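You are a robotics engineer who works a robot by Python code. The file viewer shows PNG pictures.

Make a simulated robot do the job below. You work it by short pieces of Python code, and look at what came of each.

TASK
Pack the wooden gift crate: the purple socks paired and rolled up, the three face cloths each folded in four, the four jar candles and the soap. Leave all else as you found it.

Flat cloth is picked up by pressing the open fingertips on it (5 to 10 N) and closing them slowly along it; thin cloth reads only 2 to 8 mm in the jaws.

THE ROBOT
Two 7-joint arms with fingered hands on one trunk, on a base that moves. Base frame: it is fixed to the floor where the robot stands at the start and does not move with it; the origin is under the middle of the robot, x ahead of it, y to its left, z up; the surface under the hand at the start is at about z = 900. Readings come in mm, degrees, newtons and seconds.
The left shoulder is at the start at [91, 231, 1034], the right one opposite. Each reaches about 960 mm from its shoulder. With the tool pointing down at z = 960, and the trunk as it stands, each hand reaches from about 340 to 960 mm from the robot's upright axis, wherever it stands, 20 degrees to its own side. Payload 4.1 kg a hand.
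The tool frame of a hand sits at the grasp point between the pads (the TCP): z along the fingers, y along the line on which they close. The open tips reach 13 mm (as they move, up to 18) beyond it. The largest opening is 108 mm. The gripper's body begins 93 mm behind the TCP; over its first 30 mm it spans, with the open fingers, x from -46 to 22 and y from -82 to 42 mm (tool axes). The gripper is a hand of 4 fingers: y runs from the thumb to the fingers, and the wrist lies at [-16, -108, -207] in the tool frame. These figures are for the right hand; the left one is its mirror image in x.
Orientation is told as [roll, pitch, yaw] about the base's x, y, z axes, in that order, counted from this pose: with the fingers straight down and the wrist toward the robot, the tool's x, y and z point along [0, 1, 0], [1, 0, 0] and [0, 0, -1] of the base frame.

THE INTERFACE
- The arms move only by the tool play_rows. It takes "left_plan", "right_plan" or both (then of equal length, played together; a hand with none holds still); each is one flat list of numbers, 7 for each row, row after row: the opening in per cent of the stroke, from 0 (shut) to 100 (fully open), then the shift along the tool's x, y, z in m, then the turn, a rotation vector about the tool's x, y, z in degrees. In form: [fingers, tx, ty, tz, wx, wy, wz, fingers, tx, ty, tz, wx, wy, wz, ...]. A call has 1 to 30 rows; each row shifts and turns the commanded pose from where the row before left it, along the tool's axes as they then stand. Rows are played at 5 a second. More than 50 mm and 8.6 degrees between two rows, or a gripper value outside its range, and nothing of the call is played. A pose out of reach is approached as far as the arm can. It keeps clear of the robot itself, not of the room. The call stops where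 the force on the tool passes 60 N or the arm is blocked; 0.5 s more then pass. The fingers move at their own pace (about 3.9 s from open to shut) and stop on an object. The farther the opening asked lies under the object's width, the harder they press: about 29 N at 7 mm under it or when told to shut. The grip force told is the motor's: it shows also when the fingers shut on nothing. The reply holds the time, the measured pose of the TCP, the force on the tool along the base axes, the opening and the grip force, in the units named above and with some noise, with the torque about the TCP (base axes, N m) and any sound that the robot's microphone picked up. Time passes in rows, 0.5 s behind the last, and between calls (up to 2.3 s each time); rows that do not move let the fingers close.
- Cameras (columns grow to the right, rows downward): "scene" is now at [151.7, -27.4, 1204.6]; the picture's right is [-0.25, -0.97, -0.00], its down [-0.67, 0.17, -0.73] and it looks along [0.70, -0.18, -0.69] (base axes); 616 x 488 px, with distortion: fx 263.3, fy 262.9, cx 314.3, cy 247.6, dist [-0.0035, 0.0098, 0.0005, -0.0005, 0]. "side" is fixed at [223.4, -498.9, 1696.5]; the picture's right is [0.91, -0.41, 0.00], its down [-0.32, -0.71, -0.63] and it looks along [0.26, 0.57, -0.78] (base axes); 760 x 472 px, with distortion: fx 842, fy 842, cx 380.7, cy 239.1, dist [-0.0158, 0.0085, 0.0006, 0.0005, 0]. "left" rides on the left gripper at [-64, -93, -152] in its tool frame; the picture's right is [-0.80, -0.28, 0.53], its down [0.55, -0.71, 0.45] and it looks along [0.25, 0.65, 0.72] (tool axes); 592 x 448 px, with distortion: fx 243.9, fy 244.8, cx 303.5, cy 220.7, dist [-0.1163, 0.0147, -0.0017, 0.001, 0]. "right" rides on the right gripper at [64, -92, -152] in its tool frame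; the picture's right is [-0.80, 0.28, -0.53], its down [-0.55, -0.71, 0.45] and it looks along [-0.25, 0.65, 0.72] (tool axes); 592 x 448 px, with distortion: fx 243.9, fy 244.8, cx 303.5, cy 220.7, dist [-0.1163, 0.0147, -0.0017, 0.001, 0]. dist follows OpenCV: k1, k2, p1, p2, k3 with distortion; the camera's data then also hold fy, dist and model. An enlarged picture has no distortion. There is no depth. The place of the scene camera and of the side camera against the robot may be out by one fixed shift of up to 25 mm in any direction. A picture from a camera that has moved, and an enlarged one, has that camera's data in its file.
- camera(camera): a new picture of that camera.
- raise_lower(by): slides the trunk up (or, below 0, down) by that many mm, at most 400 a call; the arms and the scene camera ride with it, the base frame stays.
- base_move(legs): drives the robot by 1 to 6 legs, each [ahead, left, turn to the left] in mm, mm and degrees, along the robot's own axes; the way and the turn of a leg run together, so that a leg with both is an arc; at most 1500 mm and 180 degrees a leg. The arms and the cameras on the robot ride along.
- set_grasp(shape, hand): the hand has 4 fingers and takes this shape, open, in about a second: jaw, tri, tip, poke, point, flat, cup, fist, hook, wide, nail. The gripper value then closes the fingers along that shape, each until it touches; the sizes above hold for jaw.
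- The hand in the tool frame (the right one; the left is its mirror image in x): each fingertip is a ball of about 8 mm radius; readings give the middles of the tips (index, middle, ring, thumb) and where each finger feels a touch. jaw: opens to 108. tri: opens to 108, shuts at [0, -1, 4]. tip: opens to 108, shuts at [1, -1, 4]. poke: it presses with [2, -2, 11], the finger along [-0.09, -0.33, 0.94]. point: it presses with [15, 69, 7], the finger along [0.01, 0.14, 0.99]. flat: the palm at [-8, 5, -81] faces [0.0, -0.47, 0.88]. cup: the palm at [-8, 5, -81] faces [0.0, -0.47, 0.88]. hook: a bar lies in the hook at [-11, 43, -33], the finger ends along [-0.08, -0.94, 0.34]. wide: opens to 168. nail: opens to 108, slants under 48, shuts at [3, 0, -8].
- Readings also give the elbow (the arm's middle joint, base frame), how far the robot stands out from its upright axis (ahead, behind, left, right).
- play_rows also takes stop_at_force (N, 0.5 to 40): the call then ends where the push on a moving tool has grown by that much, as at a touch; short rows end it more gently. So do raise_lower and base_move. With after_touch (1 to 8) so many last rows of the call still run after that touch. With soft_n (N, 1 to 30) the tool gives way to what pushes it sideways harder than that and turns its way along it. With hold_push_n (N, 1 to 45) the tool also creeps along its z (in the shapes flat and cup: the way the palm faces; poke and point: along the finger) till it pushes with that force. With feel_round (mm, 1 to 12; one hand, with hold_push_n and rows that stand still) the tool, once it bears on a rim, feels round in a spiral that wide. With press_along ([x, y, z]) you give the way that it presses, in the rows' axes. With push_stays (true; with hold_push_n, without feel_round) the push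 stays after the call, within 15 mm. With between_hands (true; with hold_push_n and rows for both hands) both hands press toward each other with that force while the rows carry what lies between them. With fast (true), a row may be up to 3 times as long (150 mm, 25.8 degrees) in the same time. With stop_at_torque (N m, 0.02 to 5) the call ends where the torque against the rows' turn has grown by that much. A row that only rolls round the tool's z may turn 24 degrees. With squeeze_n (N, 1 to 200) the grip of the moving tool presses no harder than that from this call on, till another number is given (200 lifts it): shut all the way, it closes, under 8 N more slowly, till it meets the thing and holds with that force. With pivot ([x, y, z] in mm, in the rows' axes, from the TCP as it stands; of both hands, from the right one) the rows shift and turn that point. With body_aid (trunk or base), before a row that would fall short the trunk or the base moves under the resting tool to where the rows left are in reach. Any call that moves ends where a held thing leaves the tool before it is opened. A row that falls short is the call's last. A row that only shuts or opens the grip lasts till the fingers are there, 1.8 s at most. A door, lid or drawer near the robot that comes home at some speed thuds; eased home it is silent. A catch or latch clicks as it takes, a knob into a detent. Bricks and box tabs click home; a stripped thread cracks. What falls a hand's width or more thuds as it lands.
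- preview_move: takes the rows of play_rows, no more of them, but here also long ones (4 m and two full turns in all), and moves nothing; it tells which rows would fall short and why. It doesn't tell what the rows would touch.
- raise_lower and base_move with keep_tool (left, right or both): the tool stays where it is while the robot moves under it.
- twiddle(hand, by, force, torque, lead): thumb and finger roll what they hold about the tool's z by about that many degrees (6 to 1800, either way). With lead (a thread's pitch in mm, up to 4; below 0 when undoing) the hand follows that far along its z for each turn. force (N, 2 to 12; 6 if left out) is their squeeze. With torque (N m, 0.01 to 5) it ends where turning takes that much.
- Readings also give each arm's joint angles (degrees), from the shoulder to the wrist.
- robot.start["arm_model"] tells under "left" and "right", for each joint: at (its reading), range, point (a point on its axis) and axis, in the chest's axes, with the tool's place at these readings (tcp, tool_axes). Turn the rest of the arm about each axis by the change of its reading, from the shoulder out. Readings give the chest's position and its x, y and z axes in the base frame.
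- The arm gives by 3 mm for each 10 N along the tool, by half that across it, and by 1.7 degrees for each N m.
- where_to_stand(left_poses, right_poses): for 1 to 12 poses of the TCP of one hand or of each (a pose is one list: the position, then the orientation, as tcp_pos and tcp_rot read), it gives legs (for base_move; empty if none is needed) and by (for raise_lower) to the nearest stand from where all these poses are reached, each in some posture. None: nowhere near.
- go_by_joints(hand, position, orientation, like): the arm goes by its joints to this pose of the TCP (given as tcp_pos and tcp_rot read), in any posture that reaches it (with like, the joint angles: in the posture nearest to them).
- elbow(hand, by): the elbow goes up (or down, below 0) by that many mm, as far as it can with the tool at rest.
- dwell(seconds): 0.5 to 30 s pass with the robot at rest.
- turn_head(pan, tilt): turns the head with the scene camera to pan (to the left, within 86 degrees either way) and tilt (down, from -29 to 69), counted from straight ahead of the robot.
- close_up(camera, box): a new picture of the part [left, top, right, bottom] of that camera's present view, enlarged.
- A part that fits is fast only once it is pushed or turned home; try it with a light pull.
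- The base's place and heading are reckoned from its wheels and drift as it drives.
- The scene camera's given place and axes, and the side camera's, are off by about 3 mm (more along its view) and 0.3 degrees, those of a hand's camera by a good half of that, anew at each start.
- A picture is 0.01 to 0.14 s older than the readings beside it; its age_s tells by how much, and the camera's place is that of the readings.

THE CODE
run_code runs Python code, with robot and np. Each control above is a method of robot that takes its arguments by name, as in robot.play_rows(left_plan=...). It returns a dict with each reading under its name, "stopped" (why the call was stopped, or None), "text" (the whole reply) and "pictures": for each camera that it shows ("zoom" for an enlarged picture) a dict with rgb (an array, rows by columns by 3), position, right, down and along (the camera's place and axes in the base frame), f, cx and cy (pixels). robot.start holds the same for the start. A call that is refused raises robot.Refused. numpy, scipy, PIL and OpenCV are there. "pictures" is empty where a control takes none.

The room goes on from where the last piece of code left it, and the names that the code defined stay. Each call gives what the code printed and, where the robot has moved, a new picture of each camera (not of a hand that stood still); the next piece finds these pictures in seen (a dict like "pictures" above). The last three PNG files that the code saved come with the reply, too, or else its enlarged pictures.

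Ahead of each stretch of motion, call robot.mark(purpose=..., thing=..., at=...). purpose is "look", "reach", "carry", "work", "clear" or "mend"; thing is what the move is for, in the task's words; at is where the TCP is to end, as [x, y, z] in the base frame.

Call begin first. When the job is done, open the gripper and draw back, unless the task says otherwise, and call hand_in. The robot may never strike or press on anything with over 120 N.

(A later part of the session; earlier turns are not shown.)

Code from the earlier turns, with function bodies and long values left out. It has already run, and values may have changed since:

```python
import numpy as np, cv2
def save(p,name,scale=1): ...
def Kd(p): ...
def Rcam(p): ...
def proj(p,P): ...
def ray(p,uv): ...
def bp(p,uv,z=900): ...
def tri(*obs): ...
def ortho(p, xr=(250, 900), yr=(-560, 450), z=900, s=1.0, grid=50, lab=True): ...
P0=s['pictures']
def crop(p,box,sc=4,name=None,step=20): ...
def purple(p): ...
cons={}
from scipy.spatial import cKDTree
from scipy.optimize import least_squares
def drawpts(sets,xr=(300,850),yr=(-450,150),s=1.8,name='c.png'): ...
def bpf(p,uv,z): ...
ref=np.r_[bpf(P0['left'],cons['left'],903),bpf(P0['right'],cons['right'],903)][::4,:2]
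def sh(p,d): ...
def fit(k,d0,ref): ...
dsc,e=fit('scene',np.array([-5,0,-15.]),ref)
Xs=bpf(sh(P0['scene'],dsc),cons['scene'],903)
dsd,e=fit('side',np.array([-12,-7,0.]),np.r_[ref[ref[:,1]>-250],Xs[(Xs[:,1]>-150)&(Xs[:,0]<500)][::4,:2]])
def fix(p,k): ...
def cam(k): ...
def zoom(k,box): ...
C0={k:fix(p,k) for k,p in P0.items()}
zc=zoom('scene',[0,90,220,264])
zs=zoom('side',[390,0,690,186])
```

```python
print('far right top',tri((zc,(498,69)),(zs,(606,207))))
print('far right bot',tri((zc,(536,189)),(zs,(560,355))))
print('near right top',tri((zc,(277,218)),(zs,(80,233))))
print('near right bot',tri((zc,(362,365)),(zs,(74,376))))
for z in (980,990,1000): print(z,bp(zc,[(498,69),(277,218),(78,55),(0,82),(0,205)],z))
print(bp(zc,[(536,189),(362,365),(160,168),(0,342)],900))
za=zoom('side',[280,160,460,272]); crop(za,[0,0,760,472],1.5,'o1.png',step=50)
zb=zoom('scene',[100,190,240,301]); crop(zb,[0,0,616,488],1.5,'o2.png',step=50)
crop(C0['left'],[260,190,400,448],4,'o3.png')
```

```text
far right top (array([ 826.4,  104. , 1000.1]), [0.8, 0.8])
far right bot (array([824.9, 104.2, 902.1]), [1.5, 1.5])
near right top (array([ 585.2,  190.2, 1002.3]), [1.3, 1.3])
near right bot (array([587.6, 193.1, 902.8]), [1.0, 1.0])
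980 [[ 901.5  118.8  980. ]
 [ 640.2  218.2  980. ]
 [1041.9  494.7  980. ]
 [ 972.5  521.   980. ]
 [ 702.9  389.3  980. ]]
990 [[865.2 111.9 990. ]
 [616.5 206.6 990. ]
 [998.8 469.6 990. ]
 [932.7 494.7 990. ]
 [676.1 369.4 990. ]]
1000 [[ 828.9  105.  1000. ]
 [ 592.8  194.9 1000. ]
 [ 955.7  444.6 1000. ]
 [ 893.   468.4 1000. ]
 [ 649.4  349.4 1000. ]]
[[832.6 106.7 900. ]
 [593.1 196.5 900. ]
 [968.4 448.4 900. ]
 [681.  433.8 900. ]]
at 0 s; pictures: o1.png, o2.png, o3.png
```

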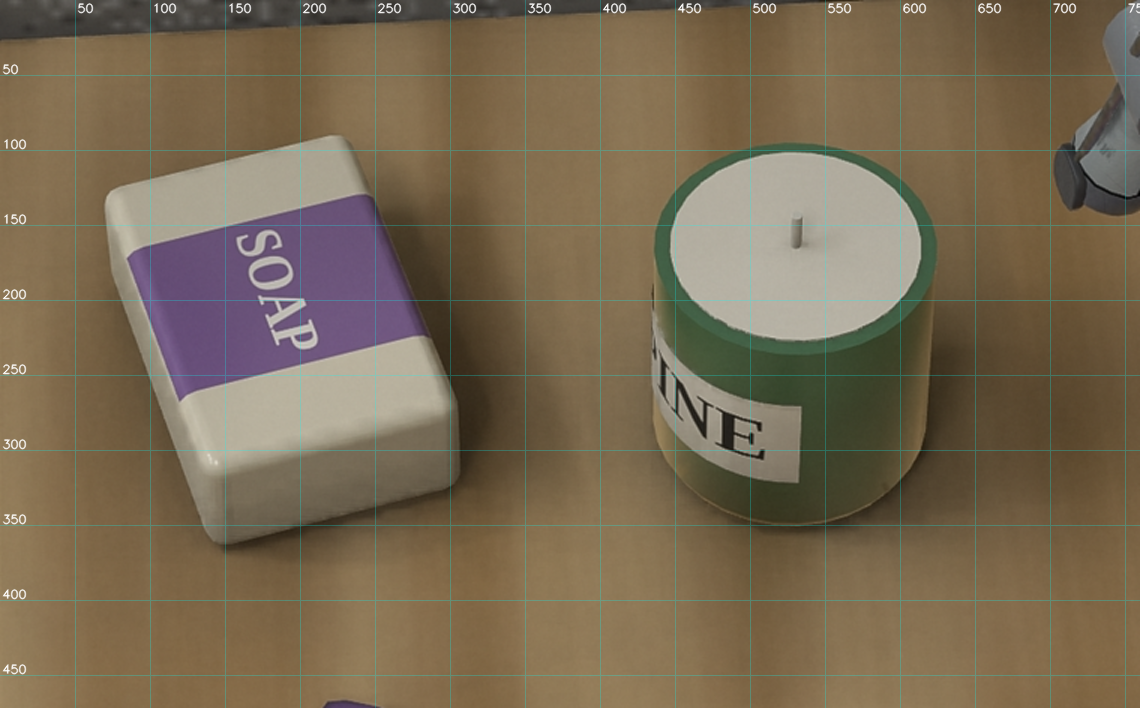

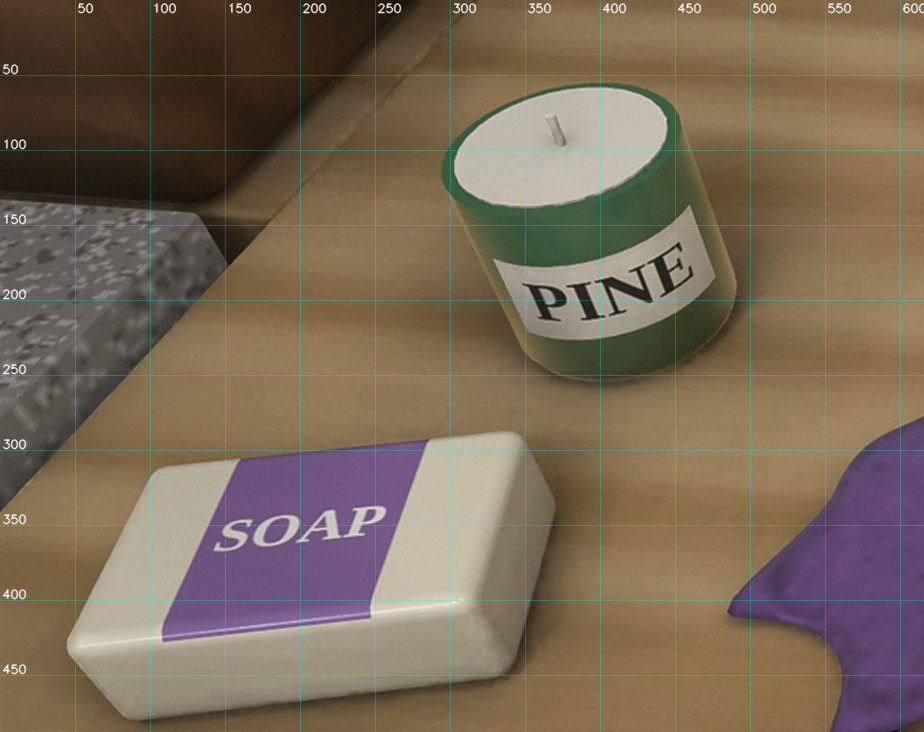

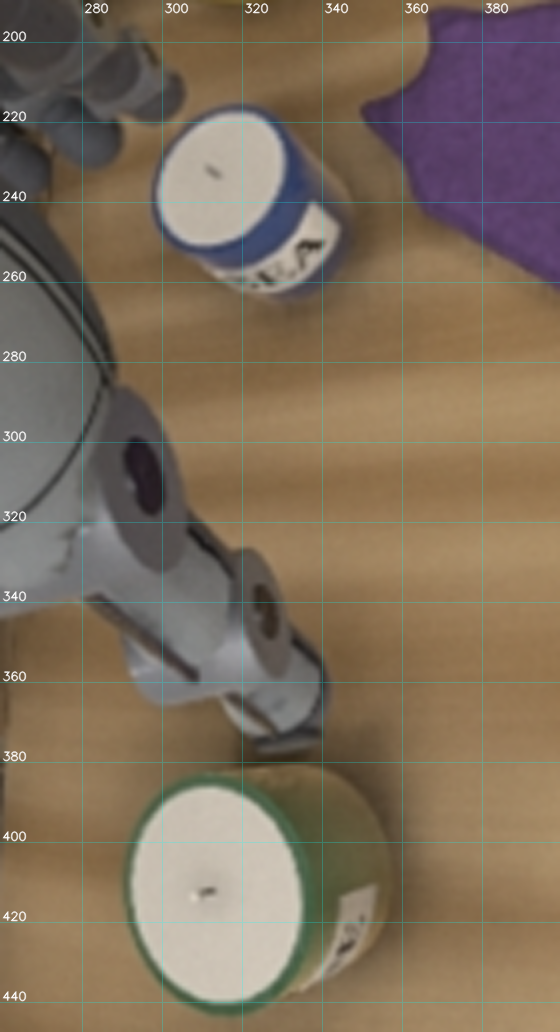

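```python
print('pine',tri((za,(531,165)),(zb,(374,97)),(C0['left'],(313,412.2))))
print('pine',tri((za,(531,165)),(zb,(374,97))))
print('soap',tri((za,(244,129)),(zb,(160,306))),tri((za,(285,223)),(zb,(286,293))),tri((za,(120,266)),(zb,(247,411))),tri((za,(86,172)),(zb,(108,427))))
def wax(p,seed):
    im=np.ascontiguousarray(p['rgb']); big=cv2.resize(im,None,fx=4,fy=4,interpolation=cv2.INTER_CUBIC)
    hsv=cv2.cvtColor(big,cv2.COLOR_RGB2HSV)
    sx,sy=int(seed[0]*4),int(seed[1]*4)
    v0=np.median(hsv[sy-15:sy+15,sx-15:sx+15,2])
    m=((hsv[...,1]<55)&(hsv[...,2]>v0*0.78)).astype(np.uint8)
    m=cv2.morphologyEx(m,cv2.MORPH_OPEN,np.ones((5,5),np.uint8))
    cs,_=cv2.findContours(m,cv2.RETR_EXTERNAL,cv2.CHAIN_APPROX_NONE)
    c=[c for c in cs if cv2.pointPolygonTest(c,(sx,sy),False)>=0][0][:,0,:]
    return (c+.5)/4-.5
def circ(p,seed,z):
    X=bpf(p,wax(p,seed),z)[:,:2]
    r=least_squares(lambda q:np.linalg.norm(X-q[:2],axis=1)-q[2],[*X.mean(0),22],loss='cauchy')
    return np.round(r.x,1)
for n,obs in dict(pine=[('scene',(186,213)),('side',(405,197)),('left',(313,412))],sea=[('scene',(230,157)),('side',(568,191)),('left',(314,233))],berry=[('scene',(487,179)),('right',(243,319))],spice=[('scene',(419,260))]).items():
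    for z in (950,953,956):
        try: print(n,z,[(k,list(circ(C0[k],sd,z))) for k,sd in obs])
        except Exception as e: print(n,e)
zy=zoom('left',[285,75,425,195]); zw=zoom('right',[155,55,335,191]); zp=zoom('scene',[385,105,510,185])
```

```text
pine (array([512.9,  81.5, 952.3]), [1.7, 1.1, 0.9])
pine (array([514.4,  82.1, 950.9]), [1.2, 1.2])
soap (array([456.1, 149.8, 923.7]), [1.0, 1.0]) (array([453.3, 112.8, 922.8]), [0.9, 0.9]) (array([405.4, 117.3, 922.3]), [0.7, 0.7]) (array([409.5, 154.8, 921.8]), [1.1, 1.1])
pine 950 [('scene', [np.float64(518.8), np.float64(84.3), np.float64(23.3)]), ('side', [np.float64(514.1), np.float64(82.7), np.float64(22.9)]), ('left', [np.float64(511.9), np.float64(83.8), np.float64(23.4)])]
pine 953 [('scene', [np.float64(514.1), np.float64(82.9), np.float64(23.0)]), ('side', [np.float64(512.9), np.float64(80.3), np.float64(22.8)]), ('left', [np.float64(511.8), np.float64(82.0), np.float64(23.1)])]
pine 956 [('scene', [np.float64(509.4), np.float64(81.6), np.float64(22.7)]), ('side', [np.float64(511.7), np.float64(77.9), np.float64(22.7)]), ('left', [np.float64(511.7), np.float64(80.2), np.float64(22.8)])]
sea 950 [('scene', [np.float64(700.2), np.float64(13.5), np.float64(23.9)]), ('side', [np.float64(691.7), np.float64(13.2), np.float64(22.8)]), ('left', [np.float64(692.9), np.float64(12.8), np.float64(23.2)])]
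sea 953 [('scene', [np.float64(693.2), np.float64(13.1), np.float64(23.6)]), ('side', [np.float64(689.8), np.float64(11.1), np.float64(22.7)]), ('left', [np.float64(690.6), np.float64(11.8), np.float64(22.9)])]
sea 956 [('scene', [np.float64(686.3), np.float64(12.6), np.float64(23.3)]), ('side', [np.float64(687.8), np.float64(9.0), np.float64(22.7)]), ('left', [np.float64(688.2), np.float64(10.9), np.float64(22.6)])]
berry 950 [('scene', [np.float64(489.5), np.float64(-434.5), np.float64(22.9)]), ('right', [np.float64(484.6), np.float64(-429.4), np.float64(22.8)])]
berry 953 [('scene', [np.float64(485.2), np.float64(-429.3), np.float64(22.6)]), ('right', [np.float64(483.8), np.float64(-428.7), np.float64(22.5)])]
berry 956 [('scene', [np.float64(480.9), np.float64(-424.1), np.float64(22.3)]), ('right', [np.float64(483.0), np.float64(-427.9), np.float64(22.2)])]
spice 950 [('scene', [np.float64(337.7), np.float64(-208.0), np.float64(22.5)])]
spice 953 [('scene', [np.float64(335.3), np.float64(-205.6), np.float64(22.2)])]
spice 956 [('scene', [np.float64(332.9), np.float64(-203.3), np.float64(21.9)])]
at 0 s; pictures: 009_zoom.png, 010_zoom.png, 011_zoom.png
```

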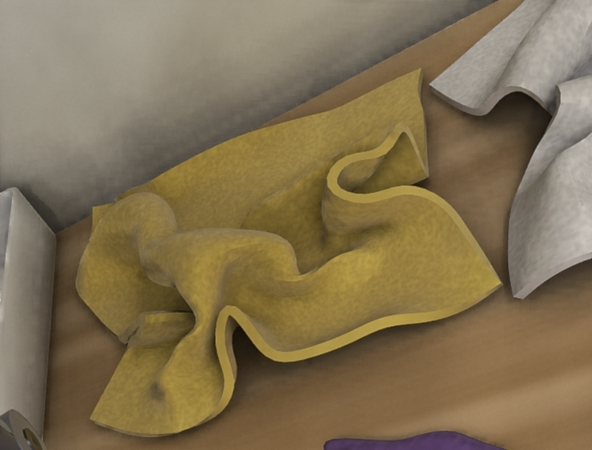

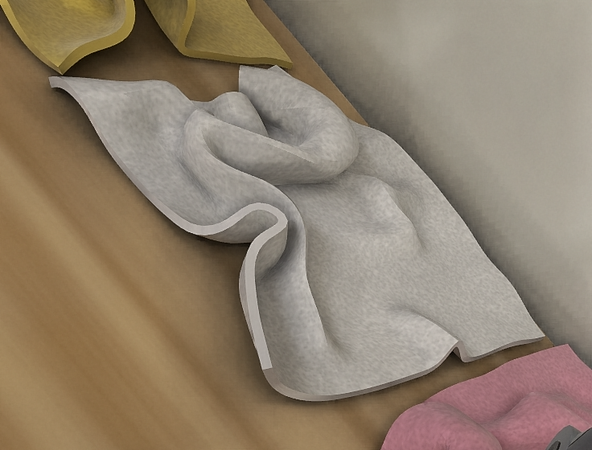

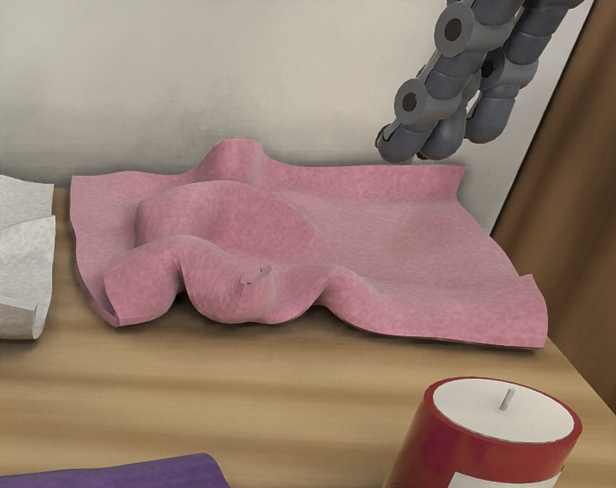

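```python
from scipy.spatial.transform import Rotation as Rot, Slerp
AM=robot.start['arm_model']
R0=np.array([[0,1,0],[1,0,0],[0,0,-1.]]).T
def rpy2R(rpy): return Rot.from_euler('xyz',rpy,degrees=True).as_matrix()@R0
def R2rpy(R): return Rot.from_matrix(R@R0.T).as_euler('xyz',degrees=True)
def rv(a,deg): return Rot.from_rotvec(np.array(a,float)/np.linalg.norm(a)*np.radians(deg)).as_matrix()
def ori(yaw=0,pitch=0,roll=0):
    # yaw about base z, then tilt about the tool's own x (pitch>0: fingers point forward, along +y of the tool) and y
    return rv([0,0,1],yaw)@rv([0,-1,0],pitch)@rv([1,0,0],roll)@R0
ST=dict(robot.start)
def fk(h,q,chest=None,full=False):
    m=AM[h]; R=np.eye(3); t=np.zeros(3); pts=[];axs=[]
    for i in range(7):
        a=np.array(m['axis'][i]); a=a/np.linalg.norm(a); p=np.array(m['point'][i])
        pts.append(R@p+t); axs.append(R@a)
        Ri=Rot.from_rotvec(a*np.radians(q[i]-m['at'][i])).as_matrix()
        t=t+R@(p-Ri@p); R=R@Ri
    T=R@np.array(m['tcp'])+t; RT=R@np.array(m['tool_axes']).T
    cp=np.array(ST['chest position']) if chest is None else np.array(chest); CA=np.array(ST['chest axes']).T
    if full: return cp+CA@T,CA@RT,cp+np.array(pts)@CA.T,np.array(axs)@CA.T
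    return cp+CA@T,CA@RT
def ik(h,P,R,q0,chest=None,it=60,margin=3):
    rg=np.array(AM[h]['range']); lo=rg[:,0]+margin; hi=rg[:,1]-margin; q=np.clip(np.array(q0,float),lo,hi)
    for k in range(it):
        T,RT,pts,axs=fk(h,q,chest,True)
        e=np.r_[(np.array(P)-T)/200,Rot.from_matrix(R@RT.T).as_rotvec()]
        if np.linalg.norm(e)<2e-3: break
        J=np.r_[np.cross(axs,T-pts).T/200,axs.T]
        w=np.ones(7)
        for _ in range(3):
            Jw=J*w; dq=w*(Jw.T@np.linalg.solve(Jw@Jw.T+1e-3*np.eye(6),e))
            bad=((q<=lo+1e-6)&(dq<0))|((q>=hi-1e-6)&(dq>0))
            if not bad.any(): break
            w[bad]=0
        dq=np.degrees(dq); dq*=min(1,15/max(1e-9,np.abs(dq).max())); q=np.clip(q+dq,lo,hi)
    return q,np.linalg.norm(e[:3])*200,np.degrees(np.linalg.norm(e[3:]))
for h in ('left','right'):
    T,RT,pts,axs=fk(h,ST[h+'_joint angles'],full=True); print(h,T.round(1),R2rpy(RT).round(1),'\n',pts.round(0))
U=np.array([np.cos(np.radians(-20)),np.sin(np.radians(-20)),0]); V=np.array([-U[1],U[0],0]); Z=np.array([0,0,1.])
def uv(u,v,z): return U*u+V*v+Z*z
def touv(P): P=np.array(P,float); return np.stack([P@U,P@V,P[...,2]],-1).round(1)
for dz in (0,100,200,300):
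    ch=np.array(ST['chest position'])+[0,0,dz]
    print('trunk',dz)
    for h,P,y,pi in [('left',(835,10,912),-20,0),('right',(765,-150,912),-20,0),('left',(745,-180,912),-30,0),('right',(620,-570,912),-20,0),('left',(400,20,912),0,0),('right',(380,-310,912),-20,0),('left',(850,380,930),0,0),('left',(484,-429,930),-60,0),('left',(400,-50,912),-20,0),('right',(335,-205,930),0,0)]:
        q,ep,er=ik(h,P,ori(y,pi),ST[h+'_joint angles'],ch,150)
        print('  ',h,P,q.round(0),round(ep),round(er),fk(h,q,ch,True)[2][3].round(0))
```

```text
left [ 592.9    2.5 1042.4] [-0.2 -0.3 -0.1] 
 [[  70.  166. 1007.]
 [  91.  231. 1034.]
 [ 187.  273. 1081.]
 [ 421.  341. 1197.]
 [ 475.  253. 1234.]
 [ 484.   19. 1249.]
 [ 517.   19. 1205.]]
right [ 512.3 -434.6 1021.7] [-0.1 -0.1 -0. ] 
 [[  70. -166. 1007.]
 [  75. -239. 1007.]
 [  73. -346. 1050.]
 [  97. -591. 1160.]
 [ 195. -546. 1184.]
 [ 404. -451. 1229.]
 [ 437. -451. 1185.]]
trunk 0
   left (835, 10, 912) [  93.   27.  -66.   38.  -99.   63. -169.] 0 0 [ 473.  255. 1073.]
   right (765, -150, 912) [-63. 144.  60. 116.  50. -41. 113.] 110 23 [ 282. -483. 1200.]
   left (745, -180, 912) [  99.   13.  -66.   41. -102.   64. -160.] 0 0 [ 464.  154. 1080.]
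   right (620, -570, 912) [-36. 134.  16. 100.  94. -32.  54.] 0 0 [ 189. -522. 1233.]
   left (400, 20, 912) [ 106.   43.  -69.  132. -101.   98.  -69.] 0 0 [ 433.  331. 1176.]
   right (380, -310, 912) [-63. 120.  82. 141.  95. -82.  86.] 49 16 [ 153. -573. 1172.]
   left (850, 380, 930) [  90.   59.  -80.   44.  -87.   57. -169.] 9 6 [ 399.  451. 1101.]
   left (484, -429, 930) [ 110.  -11.  -61.   41.  -97.   63. -164.] 0 0 [ 390.   -2. 1095.]
   left (400, -50, 912) [ 105.   37.  -68.  126. -105.   88.  -87.] 0 0 [ 445.  299. 1165.]
   right (335, -205, 930) [-39. 132.  72. 141. 113. -73.  78.] 75 20 [ 180. -518. 1243.]
trunk 100
   left (835, 10, 912) [  86.   26.  -68.   41. -102.   56. -166.] 0 0 [ 475.  263. 1120.]
   right (765, -150, 912) [-63. 144.  52. 116.  54. -32. 109.] 145 23 [ 282. -486. 1296.]
   left (745, -180, 912) [  91.   11.  -70.   43. -106.   57. -157.] 0 0 [ 469.  160. 1127.]
   right (620, -570, 912) [-53. 135.  18. 101.  69. -20.  77.] 0 0 [ 221. -529. 1300.]
   left (400, 20, 912) [  97.   36.  -78.  135. -116.   98.  -62.] 0 0 [ 460.  309. 1206.]
   right (380, -310, 912) [-63. 126.  57. 141.  77. -64.  93.] 62 19 [ 191. -558. 1272.]
   left (850, 380, 930) [  83.   57.  -82.   45.  -86.   49. -169.] 8 4 [ 404.  455. 1157.]
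   left (484, -429, 930) [ 101.  -13.  -67.   45. -103.   57. -160.] 0 0 [ 399.    2. 1139.]
   left (400, -50, 912) [  97.   32.  -77.  129. -120.   87.  -80.] 0 0 [ 466.  281. 1200.]
   right (335, -205, 930) [-63. 141.  71. 141.  94. -65.  84.] 80 27 [ 267. -494. 1302.]
trunk 200
   left (835, 10, 912) [  79.   22.  -70.   37. -104.   47. -167.] 0 0 [ 471.  252. 1167.]
   right (765, -150, 912) [-63. 144.  39. 118.  29. -25. 131.] 204 17 [ 280. -491. 1391.]
   left (745, -180, 912) [  84.    7.  -73.   40. -110.   49. -157.] 0 0 [ 463.  151. 1171.]
   right (620, -570, 912) [ 20.  76. -27. 102.  48. -60.  53.] 0 0 [ 174. -601. 1125.]
   left (400, 20, 912) [  87.   31.  -88.  133. -132.   98.  -59.] 0 0 [ 471.  297. 1225.]
   right (380, -310, 912) [-56. 144.  -2. 141. -15. -42. 164.] 32 10 [ 259. -500. 1404.]
   left (850, 380, 930) [  76.   53.  -85.   42.  -86.   40. -169.] 8 4 [ 411.  447. 1207.]
   left (484, -429, 930) [  93.  -17.  -74.   42. -107.   50. -160.] 0 0 [ 393.   -2. 1182.]
   left (400, -50, 912) [  88.   27.  -86.  128. -134.   87.  -77.] 0 0 [ 474.  270. 1223.]
   right (335, -205, 930) [-60. 144.   7. 141. -34. -33. 164.] 47 19 [ 268. -500. 1392.]
trunk 300
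   left (835, 10, 912) [  77.   16.  -88.   28.  -90.   34. -169.] 4 1 [ 463.  223. 1228.]
   right (765, -150, 912) [-63. 144.  31. 117.  13. -20. 146.] 264 18 [ 279. -494. 1488.]
   left (745, -180, 912) [  77.    0.  -74.   27. -110.   40. -163.] 0 0 [ 442.  120. 1214.]
   right (620, -570, 912) [ 17.  68. -32.  94.  38. -52.  54.] 0 0 [ 176. -582. 1167.]
   left (400, 20, 912) [  76.   27.  -96.  127. -146.   95.  -59.] 0 0 [ 462.  296. 1244.]
   right (380, -310, 912) [-63. 144.   2. 141.  -8. -44. 158.] 61 10 [ 270. -505. 1482.]
   left (850, 380, 930) [  66.   47.  -75.   36.  -97.   35. -169.] 16 6 [ 411.  429. 1238.]
   left (484, -429, 930) [  84.  -20.  -80.   35. -110.   41. -161.] 13 2 [ 377.   -4. 1226.]
   left (400, -50, 912) [  78.   23.  -94.  122. -148.   84.  -76.] 0 0 [ 466.  267. 1245.]
   right (335, -205, 930) [-63. 144.   5. 141. -29. -33. 158.] 77 17 [ 271. -504. 1482.]
at 0 s; pictures: none, as the robot has not moved
```

```python
from scipy.interpolate import PchipInterpolator
def ik2(h,P,R,q0,chest=None,w=0.02,margin=2):
    rg=np.array(AM[h]['range']); lo=rg[:,0]+margin; hi=rg[:,1]-margin; q0=np.clip(np.array(q0,float),lo+.01,hi-.01)
    mid=(lo+hi)/2; half=(hi-lo)/2
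    def res(q):
        T,RT=fk(h,q,chest)
        return np.r_[(T-P),np.degrees(Rot.from_matrix(R@RT.T).as_rotvec())*3,w*(q-q0),1.5*((q-mid)/half)**5]
    r=least_squares(res,q0,bounds=(lo,hi),x_scale=30,max_nfev=60)
    e=res(r.x); return r.x,np.linalg.norm(e[:3]),np.linalg.norm(e[3:6])/3
QN={'left':np.array([90,45,-70,90,-100,70,-110.]),'right':np.array([90,45,70,90,100,-70,110.])}
def upd(r):
    for k,v in r.items():
        if k not in('pictures','text'): ST[k]=v
    return r
def cur(h):
    r=ST[h+'_tcp_rot']; return np.array([*ST[h+'_tcp_pos'],r[2],-r[1],r[0],GR[h]],float)
GR={'left':100.,'right':100.}
def W(P,yaw,pitch=0,roll=0,g=None): return np.array([*P,yaw,pitch,roll,np.nan if g is None else g],float)
def traj(h,wps,ns,start=None):
    K=[cur(h) if start is None else np.array(start,float)]
    for w in wps:
        w=np.array(w,float).copy()
        if np.isnan(w[6]): w[6]=K[-1][6]
        K.append(w)
    K=np.array(K); t=np.r_[0,np.cumsum(ns)]
    tt=np.r_[-3,t,t[-1]+3]; KK=np.r_[K[:1],K,K[-1:]]
    return PchipInterpolator(tt,KK)(np.arange(t[-1]+1))
def rows(T):
    out=[]
    for a,b in zip(T[:-1],T[1:]):
        Ra=ori(*a[3:6]); Rb=ori(*b[3:6])
        out.append([float(np.clip(b[6],0,100)),*(Ra.T@(b[:3]-a[:3])/1000),*np.degrees(Rot.from_matrix(Ra.T@Rb).as_rotvec())])
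    return np.array(out)
def show(r,hs=('left','right')):
    print('t',r.get('time'),'stopped:',r.get('stopped'))
    for h in hs:
        if h+'_tcp_pos' in r:
            print(' ',h,'pos',r[h+'_tcp_pos'],'uv',touv(r[h+'_tcp_pos'])[:2],'rot',r[h+'_tcp_rot'],'F',r[h+'_ft_force'],'open',r[h+'_opening'],'grip',r[h+'_finger_force'],'q',np.round(r[h+'_joint angles']).astype(int))
    ex=[l for l in r['text'].split('\n') if not any(l.startswith(k) for k in ('time','left_tcp','right_tcp','left_ft','right_ft','left_op','right_op','left_finger_f','right_finger_f','left_sh','right_sh','left_j','right_j','left_el','right_el','trunk tr','robot x','stands','chest','head pan','left_fingertips','right_fingertips'))]
    if ex: print('  |',' | '.join(ex))
def go(L=None,R=None,ns=None,preview=False,quiet=False,**kw):
    plans={}
    for h,w in (('left',L),('right',R)):
        if w is not None:
            T=traj(h,w,ns); plans[h]=rows(T)
            ms=np.linalg.norm(plans[h][:,1:4],axis=1).max()*1000; mr=np.linalg.norm(plans[h][:,4:],axis=1).max()
            if preview: print(h,'max step',round(ms,1),'max turn',round(mr,1))
            assert preview or kw.get('fast') or (ms<=50 and mr<=8.6),(h,ms,mr)
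    n=sum(ns)
    if preview:
        st=int(np.ceil(n/30))
        a={}
        for h,w in (('left',L),('right',R)):
            if w is not None:
                T=traj(h,w,ns); idx=sorted(set(list(range(0,n,st))+[n])); a[h+'_plan']=rows(T[idx]).ravel().tolist()
        print(robot.preview_move(**a)['text']); return
    k=int(np.ceil(n/30)); m=int(np.ceil(n/k))
    for i in range(0,n,m):
        r=upd(robot.play_rows(**{h+'_plan':p[i:i+m].ravel().tolist() for h,p in plans.items()},**kw))
        for h,p in plans.items(): GR[h]=p[min(i+m,n)-1,0]
        if r['stopped']: break
    if not quiet: show(r,tuple(plans))
    return r
tests=[('left',(835,10,912),-20,0),('left',(835,10,912),-20,15),('right',(765,-150,912),-20,0),('left',(745,-180,912),-30,0),('right',(620,-570,912),-20,0),('left',(390,0,912),-20,0),('left',(390,0,912),-20,15),('right',(370,-310,912),-20,0),('right',(370,-310,912),-20,15),('left',(850,380,930),0,0),('left',(484,-429,930),-60,0),('right',(335,-205,930),0,0),('left',uv(690,140,920),-20,-30),('right',uv(620,-140,920),-20,-30)]
for dz in (0,150,250):
    ch=np.array(ST['chest position'])+[0,0,dz]
    print('trunk',dz)
    for h,P,y,pi in tests:
        q,ep,er=ik2(h,np.array(P),ori(y,pi),QN[h],ch)
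        print('  ',h,np.round(P),y,pi,q.round(0),round(ep),round(er),fk(h,q,ch,True)[2][3].round(0))
```

```text
trunk 0
   left [835  10 912] -20 0 [  95.   27.  -70.   38.  -95.   62. -169.] 0 0 [ 472.  255. 1080.]
   left [835  10 912] -20 15 [  94.   37.  -77.   59. -105.   45. -150.] 0 0 [ 462.  318. 1087.]
   right [ 765 -150  912] -20 0 [ 77.  40. -55.  91.  48. -98.  77.] 0 0 [ 449. -373. 1000.]
   left [ 745 -180  912] -30 0 [ 100.   13.  -71.   41.  -97.   62. -160.] 0 0 [ 463.  154. 1090.]
   right [ 620 -570  912] -20 0 [ 32.  77.  -8. 103.  60. -87.  41.] 0 0 [ 212. -597.  961.]
   left [390   0 912] -20 0 [ 108.   47.  -72.  133. -103.   82.  -86.] 0 0 [ 419.  351. 1194.]
   left [390   0 912] -20 15 [ 109.   43.  -71.  142. -116.   91.  -74.] 4 2 [ 426.  325. 1196.]
   right [ 370 -310  912] -20 0 [-64. 118.  84. 142.  98. -83.  86.] 42 19 [ 147. -576. 1169.]
   right [ 370 -310  912] -20 15 [-64. 120.  84. 142.  92. -84.  88.] 64 29 [ 156. -572. 1172.]
   left [850 380 930] 0 0 [  89.   57.  -76.   44.  -90.   58. -170.] 6 4 [ 404.  446. 1095.]
   left [ 484 -429  930] -60 0 [ 113.  -10.  -68.   41.  -89.   60. -163.] 0 0 [ 3.880e+02 -1.000e+00  1.109e+03]
   right [ 335 -205  930] 0 0 [-49. 134.  82. 142. 113. -76.  80.] 52 23 [ 206. -513. 1233.]
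   left [ 696. -104.  920.] -20 -30 [ 104.    6.  -70.   15.  -89.   93. -170.] 0 0 [ 446.  101. 1098.]
   right [ 535. -344.  920.] -20 -30 [  62.   77.  -38.  118.   95. -105.   74.] 0 0 [ 284. -566. 1043.]
trunk 150
   left [835  10 912] -20 0 [  84.   25.  -75.   40.  -99.   50. -165.] 0 0 [ 474.  260. 1153.]
   left [835  10 912] -20 15 [  86.   33.  -85.   58. -114.   34. -140.] 0 0 [ 468.  309. 1173.]
   right [ 765 -150  912] -20 0 [ 60.  33. -51.  89.  31. -93.  75.] 0 0 [ 425. -361. 1029.]
   left [ 745 -180  912] -30 0 [  90.   10.  -78.   42. -102.   51. -155.] 0 0 [ 468.  156. 1162.]
   right [ 620 -570  912] -20 0 [ 18.  66.  -8. 103.  46. -76.  41.] 0 0 [ 187. -580. 1020.]
   left [390   0 912] -20 0 [  92.   36.  -83.  137. -128.   86.  -76.] 0 0 [ 463.  320. 1222.]
   left [390   0 912] -20 15 [ 137.    4. -120.  142. -141.   72.  -12.] 5 2 [ 344.   41. 1405.]
   right [ 370 -310  912] -20 0 [  15.   57.   -8.  142.   63. -113.   71.] 66 25 [ 183. -554.  965.]
   right [ 370 -310  912] -20 15 [-52. 138. -12. 142. -41. -55. 170.] 48 19 [ 221. -529. 1350.]
   left [850 380 930] 0 0 [  78.   54.  -78.   44.  -90.   46. -170.] 4 3 [ 410.  449. 1173.]
   left [ 484 -429  930] -60 0 [ 101.  -14.  -78.   44.  -97.   49. -159.] 0 0 [ 3.970e+02 -1.000e+00  1.179e+03]
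   right [ 335 -205  930] 0 0 [  37.   53.  -28.  142.   80. -113.   76.] 81 34 [ 298. -512.  999.]
   left [ 696. -104.  920.] -20 -30 [  92.    6.  -73.   23.  -93.   82. -165.] 0 0 [ 460.  125. 1166.]
   right [ 535. -344.  920.] -20 -30 [ 42.  70. -35. 120.  76. -98.  73.] 0 0 [ 269. -567. 1090.]
trunk 250
   left [835  10 912] -20 0 [  78.   19.  -76.   32.  -99.   42. -170.] 0 0 [ 467.  238. 1195.]
   left [835  10 912] -20 15 [  80.   27.  -89.   51. -119.   25. -136.] 0 0 [ 468.  285. 1220.]
   right [ 765 -150  912] -20 0 [ 49.  23. -43.  81.  15. -86.  67.] 0 0 [ 389. -321. 1043.]
   left [ 745 -180  912] -30 0 [  83.    5.  -81.   34. -104.   43. -158.] 0 0 [ 456.  137. 1203.]
   right [ 620 -570  912] -20 0 [ 14.  56.  -9.  97.  37. -69.  38.] 0 0 [ 177. -550. 1056.]
   left [390   0 912] -20 0 [  80.   32.  -91.  133. -144.   86.  -77.] 0 0 [ 463.  319. 1229.]
   left [390   0 912] -20 15 [  90.   21. -108.  139. -160.   97.  -53.] 0 0 [ 476.  230. 1270.]
   right [ 370 -310  912] -20 0 [   2.  -21.    8.  142.  -30. -104.   -9.] 17 6 [ 112. -106.  899.]
   right [ 370 -310  912] -20 15 [-25.  21. -28. 142. -38. -74.  49.] 22 7 [ -75. -354.  918.]
   left [850 380 930] 0 0 [  71.   49.  -81.   40.  -90.   37. -170.] 5 3 [ 415.  435. 1221.]
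   left [ 484 -429  930] -60 0 [  92.  -19.  -83.   38. -101.   43. -161.] 0 0 [ 383.  -10. 1216.]
   right [ 335 -205  930] 0 0 [  -9.  -21.  -24.  142.  -42. -107.   -9.] 31 13 [ 50. -90. 903.]
   left [ 696. -104.  920.] -20 -30 [  85.   -1.  -71.   14.  -98.   74. -170.] 0 0 [ 446.   99. 1210.]
   right [ 535. -344.  920.] -20 -30 [ 32.  62. -37. 116.  63. -94.  69.] 0 0 [ 254. -552. 1121.]
at 0 s; pictures: none, as the robot has not moved
```

```python
rng=np.random.default_rng(0)
def allik(h,P,R,chest=None,n=30):
    rg=np.array(AM[h]['range']); out=[]
    for i in range(n):
        q0=rng.uniform(rg[:,0]*.8,rg[:,1]*.8); q0[0]=rng.uniform(20,120); q0[1]=rng.uniform(10,80)
        q,ep,er=ik2(h,np.array(P),R,q0,chest)
        if ep<1.5 and er<1: out.append(q)
    return out
for q in allik('right',(593,-2.5,1042),ori(0,0),n=16): print(q.round(0),fk('right',q,None,True)[2][3].round(0))
print()
for q in allik('right',(370,-310,912),ori(-20,0),n=16): print(q.round(0),fk('right',q,None,True)[2][3].round(0))
go(R=[W((365,-305,960),-20),W((365,-305,912),-20)],ns=[8,3],preview=True)
```

```text
[ 127.   47.  -96.   92.  -84.   72. -109.] [ 366. -326. 1286.]
[  96.   40.  -54.  114.   72. -107.   88.] [ 452. -334. 1117.]
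[  94.   39.  -52.  114.   70. -108.   87.] [ 455. -331. 1108.]
[102.  44. -63. 115.  76. -99.  90.] [ 435. -347. 1158.]
[114.  48. -79. 115.  82. -85.  93.] [ 401. -352. 1226.]
[ 113.   46.  -75.   92.  -96.   86. -109.] [ 408. -340. 1222.]

[-11. 118.  34. 142. -94.  75. -95.] [ 108. -572. 1194.]
right max step 37.8 max turn 3.7
right hand would fall short: row 5, 6, 7, 8, 9, 10, 11 (row 5: joint 4 at its end (1 is at the shoulder); short by 33.0 mm and 3.0 degrees; another posture of the arm reaches the last pose; with body_aid the robot looks for a place from which the rows are in reach)
right fingertips at the last pose, as now bent (base frame): [[423.0, -317.0, 909.0], [418.0, -335.0, 909.0], [411.0, -352.0, 913.0], [303.0, -290.0, 911.0]]
at 0 s; pictures: scene, side
```

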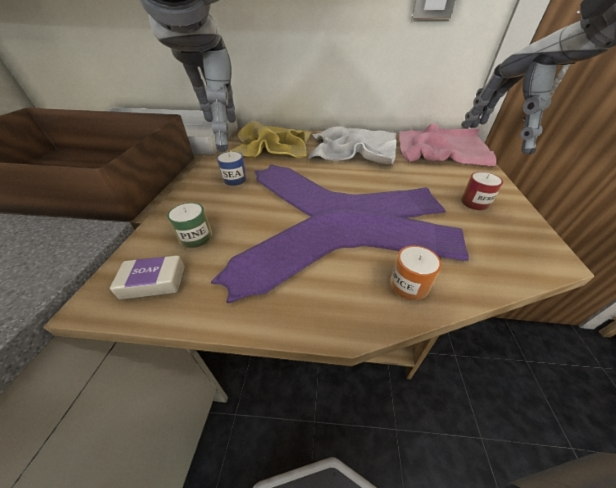

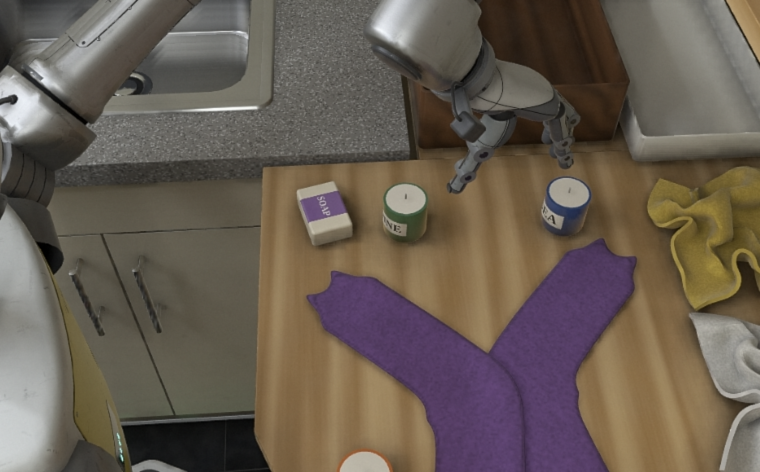

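```python
_M={h:(np.array([np.array(a)/np.linalg.norm(a) for a in AM[h]['axis']]),np.array(AM[h]['point']),np.array(AM[h]['at']),np.array(AM[h]['tcp']),Rot.from_matrix(np.array(AM[h]['tool_axes']).T).as_matrix(),np.array(AM[h]['range'])) for h in AM}
def rod(a,t):
    K=np.array([[0,-a[2],a[1]],[a[2],0,-a[0]],[-a[1],a[0],0]]); return np.eye(3)+np.sin(t)*K+(1-np.cos(t))*K@K
def chest_now(): return (np.array(ST['chest position']),np.array(ST['chest axes']).T)
def fkf(h,q,ch):
    A,Pn,at,tcp,TA,rg=_M[h]; R=ch[1].copy(); t=ch[0].copy(); pts=np.empty((7,3)); axs=np.empty((7,3)); d=np.radians(q-at)
    for i in range(7):
        pts[i]=R@Pn[i]+t; axs[i]=R@A[i]; Ri=rod(A[i],d[i]); t=t+R@(Pn[i]-Ri@Pn[i]); R=R@Ri
    return R@tcp+t,R@TA,pts,axs
def ik3(h,P,R,q0,ch=None,w=0.02,margin=2):
    ch=ch or chest_now(); rg=_M[h][5]; lo=rg[:,0]+margin; hi=rg[:,1]-margin; q0=np.clip(np.array(q0,float),lo+.01,hi-.01)
    mid=(lo+hi)/2; half=(hi-lo)/2; c={}
    def res(q):
        T,RT,pts,axs=fkf(h,q,ch); c['v']=(T,pts,axs)
        return np.r_[(T-P),np.degrees(cv2.Rodrigues(RT@R.T)[0].ravel())*3,w*(q-q0),1.5*((q-mid)/half)**5]
    def jac(q):
        T,RT,pts,axs=fkf(h,q,ch)
        return np.r_[np.cross(axs,T-pts).T*np.pi/180,axs.T*3,w*np.eye(7),np.diag(7.5*((q-mid)/half)**4/half)]
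    r=least_squares(res,q0,jac,bounds=(lo,hi),x_scale=30,max_nfev=50,xtol=1e-4,ftol=1e-4)
    e=res(r.x); return r.x,np.linalg.norm(e[:3]),np.linalg.norm(e[3:6])/3
QN={'left':np.array([95,40,-72,90,-100,70,-110.]),'right':np.array([70,55,-45,105,70,-90,75.])}
def mapf(h,P,ch,yaws,pits):
    print(h,np.round(touv(P)),' yaw:',' '.join('%4d'%y for y in yaws))
    for pi in pits:
        o=[]
        for y in yaws:
            q,ep,er=ik3(h,np.array(P,float),ori(y,pi),QN[h],ch); rg=_M[h][5]
            o.append('%4d'%min((q-rg[:,0]).min(),(rg[:,1]-q).min()) if ep<2 and er<1 else '   .')
        print('      pitch %4d              '%pi,' '.join(o))
import time; t0=time.time()
ch=(np.array([3.5,0,1006.5+150]),rv([0,0,1],-20))
for h,P in [('right',uv(455,-160,912)),('right',uv(560,0,930)),('right',uv(660,150,915)),('right',uv(770,100,912)),('left',uv(365,130,912)),('left',uv(560,0,930)),('left',uv(660,150,915)),('left',uv(780,290,912)),('left',uv(770,-130,912))]:
    mapf(h,P,ch,[-160,-135,-110,-90,-65,-45,-20,5,25,50,70,95,120],[35,15,0,-30,-55,-80])
print(time.time()-t0)
for z in (0,200,300): print(z,bp(C0['scene'],[(335,458),(258,482),(375,487),(228,400),(411,378)],z))
```

```text
right [ 455. -160.  912.]  yaw: -160 -135 -110  -90  -65  -45  -20    5   25   50   70   95  120
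      pitch   35                  .    .    2    .    .    7    .    .    3    4   17   19    8
      pitch   15                  .    .    2    .    .    .    .    .    .    2   11   23   15
      pitch    0                  .    .    .    .    .    .    .    .    .    2    7   16   20
      pitch  -30                  .    .    .    2    3    4    5    7    7    7    7    6    5
      pitch  -55                  .    .    2    8   16   21   21   19   18   18   13    5    .
      pitch  -80                  .    .    7   19   29   19   13   10   10   12   13   10    .
right [560.  -0. 930.]  yaw: -160 -135 -110  -90  -65  -45  -20    5   25   50   70   95  120
      pitch   35                  .    .    3    2    2    2   10   12   13   19   31   25    7
      pitch   15                  .    2    2    2    9    8   12   11   13   19   29   28   14
      pitch    0                  .    2    2    2   12   13   16   16   18   23   30   29   18
      pitch  -30                  .    .    .   11   21   22   24   25   26   27   26   25   24
      pitch  -55                  .    .    2   23   26   22   17   15   14   15   17   19   23
      pitch  -80                  2    2   13   36   25   14    3    2    2    4    8   14   19
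right [660. 150. 915.]  yaw: -160 -135 -110  -90  -65  -45  -20    5   25   50   70   95  120
      pitch   35                  .    .    .    .    4    6   20   43   43   47   36   25    .
      pitch   15                  .    .    .    2   10   14   24   43   44   47   39   29    .
      pitch    0                  .    .    .   10   14   18   27   40   43   43   37   29    .
      pitch  -30                  .    2    6   19   21   23   26   27   26   24   23   23   23
      pitch  -55                  .    2    6   27   22    .    .    .    .    .    .    8   21
      pitch  -80                  .    7   17   35    .    .    .    .    .    .    .    .   13
right [770. 100. 912.]  yaw: -160 -135 -110  -90  -65  -45  -20    5   25   50   70   95  120
      pitch   35                  .    .    .    .   10   19   39   44   46   41   30    .    .
      pitch   15                  .    .    .    .   17   25   39   44   47   41   30    .    .
      pitch    0                  .    .    .    .   20   29   36   40   41   36   20    .    .
      pitch  -30                  .    .    .    .    .    .    .    .    .    .    .    .    .
      pitch  -55                  .    2   29    .    .    .    .    .    .    .    .    .    .
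      pitch  -80                  .   15   38    .    .    .    .    .    .    .    .    .    7
left [365. 130. 912.]  yaw: -160 -135 -110  -90  -65  -45  -20    5   25   50   70   95  120
      pitch   35                  2    3   12    6    .    .    .    5   16   19   17   13   12
      pitch   15                  2    6   10    3    .    .    .    2    9   20   24   24   25
      pitch    0                  2    2    4    6    .    .    .    .    6   15   21   26   30
      pitch  -30                  3    2    .   11   15   15   13   12   11   10    9    9   10
      pitch  -55                  8    .    .   11   27   29   31   26   21   13    7    .    .
      pitch  -80                  .    .    2    9   15   17   22   33   33   21   12    2    .
left [560.  -0. 930.]  yaw: -160 -135 -110  -90  -65  -45  -20    5   25   50   70   95  120
      pitch   35                  5   10   18   28   11    .   13   14   14    7    2    .    .
      pitch   15                  2    8   17    .   27   21   26   21   19   15   10    2    2
      pitch    0                  2    6    8    .   31   34   35   27   24   20   17   14   13
      pitch  -30                  .    .    .    .   11   32   35   34   32   31   32   33   35
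      pitch  -55                  .    .    .    .    .   16   21   28   34   43   47   39   35
      pitch  -80                  .    .    .    .    .    .    2   15   29   50   45   31   21
left [660. 150. 915.]  yaw: -160 -135 -110  -90  -65  -45  -20    5   25   50   70   95  120
      pitch   35                  .    7   11   18   29    8    2   17   14   10    3    .    .
      pitch   15                  2    2    7   12    .   33   21   29   22   17   12    2    .
      pitch    0                  .    .    3    2    .   28   44   36   28   22   17   12    7
      pitch  -30                  .    .    .    .    .    6   32   35   33   32   31   30   31
      pitch  -55                  .    .    .    .    .    .   11   20   26   35   44   51   48
      pitch  -80                  .    .    .    .    .    .    .    .    9   31   51   51   38
left [780. 290. 912.]  yaw: -160 -135 -110  -90  -65  -45  -20    5   25   50   70   95  120
      pitch   35                  .    .    .   15   22   32    2    5   20   18   11    .    .
      pitch   15                  .    .    .    6    .    .   36   28   34   25   16    .    .
      pitch    0                  .    .    .    2    .    .   26   49   41   29   20    .    .
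      pitch  -30                  .    .    .    .    .    .    .   20   28   30   28   26   24
      pitch  -55                  .    .    .    .    .    .    .    .    .    .   25   41   49
      pitch  -80                  .    .    .    .    .    .    .    .    .    .    8   50   70
left [ 770. -130.  912.]  yaw: -160 -135 -110  -90  -65  -45  -20    5   25   50   70   95  120
      pitch   35                  .    .    .   23   24    .   14   17    .    .    .    .    .
      pitch   15                  .    .    .   12    .   41   35   22    .    .    .    .    .
      pitch    0                  .    .    .    .    .   19   32   21    .    .    .    .    .
      pitch  -30                  .    .    .    .    .    .    .    .    .    .    .    .    .
      pitch  -55                  .    .    .    .    .    .    .    .    .    .    7   33   35
      pitch  -80                  .    .    .    .    .    .    .    .    .    .   23   46   43
7.641053199768066
0 [[ 290.7 -135.8    0. ]
 [ 296.8  134.5    0. ]
 [ 185.6 -241.7    0. ]
 [ 577.3  227.7    0. ]
 [ 465.4 -535.3    0. ]]
200 [[ 266.9 -116.9  200. ]
 [ 272.   107.9  200. ]
 [ 179.5 -204.9  200. ]
 [ 505.3  185.4  200. ]
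 [ 412.2 -449.   200. ]]
300 [[ 255.  -107.4  300. ]
 [ 259.6   94.6  300. ]
 [ 176.5 -186.5  300. ]
 [ 469.2  164.2  300. ]
 [ 385.6 -405.9  300. ]]
at 0 s; pictures: none, as the robot has not moved
```

```python
keys=[('right',uv(455,-160,912),-20,0),('right',uv(470,-120,1000),-10,0),('right',uv(770,-335,912),-20,0),('right',uv(775,105,912),-20,0),('right',uv(385,-78,935),50,0),('right',uv(600,-150,915),85,30),('right',uv(600,-100,930),85,-60),
('left',uv(365,130,912),-20,0),('left',uv(785,305,912),-20,0),('left',uv(775,-145,912),-30,0),('left',uv(680,660,935),20,0),('left',uv(690,175,915),26,-50),('left',uv(690,175,915),26,30),('left',uv(360,272,915),0,0)]
for hd in (0,-10,-20):
  for back in (0,60):
    for dz in (100,200,300):
        ch=(np.array([3.5,0,1006.5+dz])-U*back,rv([0,0,1],hd)); o=[]
        for h,P,y,pi in keys:
            q,ep,er=ik3(h,P,ori(y,pi),QN[h],ch); rg=_M[h][5]
            o.append('%4d'%min((q-rg[:,0]).min(),(rg[:,1]-q).min()) if ep<2 and er<1 else '%4d'%-ep)
        print('%4d %3d %3d'%(hd,back,dz),' '.join(o))
```

```text
0   0 100  -62  -47   36   28  -52   31   15    7    3  -18   20   -5   25    2
   0   0 200  -24  -56   40   34  -49   29   19    8    2  -27   21   -7   27    4
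   0   0 300    2  -15   48   42    2   35   24   13   -4  -44   15  -14   20   10
   0  60 100  -41  -27   50   34  -31   18   15   17  -13  -45   -5  -26   28   13
   0  60 200    2  -34   53   41  -29   27   19   18  -16  -58   -8  -28   22   14
   0  60 300    3    2   61   50    2   22   25   16  -27  -80  -19  -36   13   16
 -10   0 100  -51  -35   43   32  -40   25   15   -2   14    3   27   19   21  -10
 -10   0 200   -7  -44   46   38  -38   23   19    2   15   -3   30   23   22   -9
 -10   0 300    2    2   54   43    2   29   24    8   12  -16   29    2   25    3
 -10  60 100  -28  -14   51   39  -19   19   15    9   -2  -23   14  -11   26    5
 -10  60 200    2  -16   60   43  -15   20   20   11   -3  -30   14  -13   29    6
 -10  60 300    8    2   69   36    3   22   25   14   -9  -48    2  -20   24   13
 -20   0 100  -37  -21   47   37  -26   21   16  -15   21   33   30   23   18  -22
 -20   0 200    2  -26   55   33  -23   25   20  -13   24   28   34   29   19  -22
 -20   0 300    6    2   63   27    2   24   24    2   25   16   36   34   21   -7
 -20  60 100   -7    2   50   28   -4   18   16    2    8   -4   21   13   22   -4
 -20  60 200    4    2   59   23    2   19   20    3    8   -8   23    5   24   -3
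 -20  60 300   14    8   60   -6    9   19   25   10    2  -21   20   -5   24    6
at 0 s; pictures: none, as the robot has not moved
```

```python
for z in (1200,1300,1350,1400,1450):
    print(z,'side',touv(bp(C0['side'],[(725,0),(759,57)],z)).tolist(),'left',touv(bp(C0['left'],[(1,178),(30,122),(84,1)],z)).tolist())
print(ray(C0['left'],[(1,178),(30,122),(84,1)]).round(3))
print('table back edge',touv(bp(zy,[(60,232),(300,122),(500,3)],900)).tolist(),touv(bp(zw,[(252,3),(365,125),(550,340)],900)).tolist())
print('tray',touv(bp(zs,[(620,410),(759,405)],900)).tolist())
for hd,back,dz in [(-15,30,280),(-15,30,330),(-17,30,300),(-12,20,300),(-15,45,300)]:
        ch=(np.array([3.5,0,1006.5+dz])-U*back,rv([0,0,1],hd)); o=[]
        for h,P,y,pi in keys:
            q,ep,er=ik3(h,P,ori(y,pi),QN[h],ch); rg=_M[h][5]
            o.append('%4d'%min((q-rg[:,0]).min(),(rg[:,1]-q).min()) if ep<2 and er<1 else '%4d'%-ep)
        print('%4d %3d %3d'%(hd,back,dz),' '.join(o))
ch=(np.array([3.5,0,1006.5+300])-U*30,rv([0,0,1],-15))
for h,P,y,pi in keys:
    q,ep,er=ik3(h,P,ori(y,pi),QN[h],ch); print(h,touv(P),y,pi,q.round(0),fkf(h,q,ch)[2][3].round(0))
crop(C0['left'],[0,0,200,260],4,'o1.png')
```

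```text
1200 side [[755.5, 261.0, 1200.0], [757.5, 176.1, 1200.0]] left [[524.4, 183.8, 1200.0], [529.3, 166.7, 1200.0], [527.8, 137.2, 1200.0]]
1300 side [[676.5, 124.7, 1300.0], [678.0, 57.5, 1300.0]] left [[872.3, 1038.2, 1300.0], [936.9, 815.1, 1300.0], [916.9, 429.6, 1300.0]]
1350 side [[637.0, 56.5, 1350.0], [638.4, -1.9, 1350.0]] left [[1046.4, 1465.4, 1350.0], [1140.7, 1139.4, 1350.0], [1111.5, 575.9, 1350.0]]
1400 side [[597.5, -11.7, 1400.0], [598.7, -61.2, 1400.0]] left [[1220.4, 1892.5, 1400.0], [1344.5, 1463.6, 1400.0], [1306.0, 722.0, 1400.0]]
1450 side [[558.1, -79.9, 1450.0], [559.0, -120.5, 1450.0]] left [[1394.4, 2319.7, 1450.0], [1548.3, 1787.8, 1450.0], [1500.6, 868.3, 1450.0]]
[[0.667 0.737 0.108]
 [0.783 0.608 0.129]
 [0.937 0.285 0.201]]
table back edge [[956.0, 332.8, 900.0], [940.3, 169.9, 900.0], [951.3, 62.5, 900.0]] [[942.7, 165.5, 900.0], [950.6, 57.6, 900.0], [951.6, -135.4, 900.0]]
tray [[760.8, 338.7, 900.0], [832.4, 336.9, 900.0]]
 -15  30 280    4    2   64   33    2   23   23    7    9  -15   26    2   26    3
 -15  30 330   11    3   70   29    5   23   26    7    4  -25   23   -5   23    5
 -17  30 300    8    2   67   28    3   22   25    7   11  -14   27    2   25    3
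 -12  20 300    4    2   61   38    2   24   24    9    7  -21   26   -3   25    5
 -15  45 300    9    3   68   29    4   22   25   11    2  -26   21   -7   24    7
right [ 455. -160.  912.] -20 0 [ 27.  56. -68. 137.   7. -87.  88.] [  66. -557. 1110.]
right [ 470. -120. 1000.] -10 0 [  27.   44.  -48.  142.   18. -100.   66.] [  99. -511. 1063.]
right [ 770. -335.  912.] -20 0 [ 47.  54. -59.  77.  45. -48.  49.] [ 165. -555. 1179.]
right [775. 105. 912.] -20 0 [ 70.   9. -78.  50.  38. -59.  75.] [ 353. -288. 1181.]
right [385. -78. 935.] 50 0 [ 41.  63. -77. 142.  33. -49.  30.] [  98. -585. 1185.]
right [ 600. -150.  915.] 85 30 [ 36.  34. -16.  70. 108. -92. -82.] [ 176. -477. 1074.]
right [ 600. -100.  930.] 85 -60 [ 75.  30. -92.  91.  71. -90. -20.] [ 334. -410. 1246.]
left [365. 130. 912.] -20 0 [  72.   42.  -97.  135. -153.   88.  -69.] [ 493.  282. 1252.]
left [785. 305. 912.] -20 0 [  69.   37.  -79.   39.  -99.   36. -164.] [ 492.  253. 1229.]
left [ 775. -145.  912.] -30 0 [  78.  -13.  -24.    7. -162.   37. -156.] [ 385.  -47. 1228.]
left [680. 660. 935.] 20 0 [  62.   60.  -77.   37. -100.   39. -146.] [ 449.  406. 1257.]
left [690. 175. 915.] 26 -50 [  74.   15.  -92.    4.  -63.   81. -139.] [ 472.  109. 1209.]
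left [690. 175. 915.] 26 30 [  86.   15. -112.   66. -139.   88.  -50.] [ 480.   85. 1280.]
left [360. 272. 915.] 0 0 [  63.   64.  -92.  139. -154.   86.  -66.] [ 439.  426. 1271.]
at 0 s; pictures: o1.png
```

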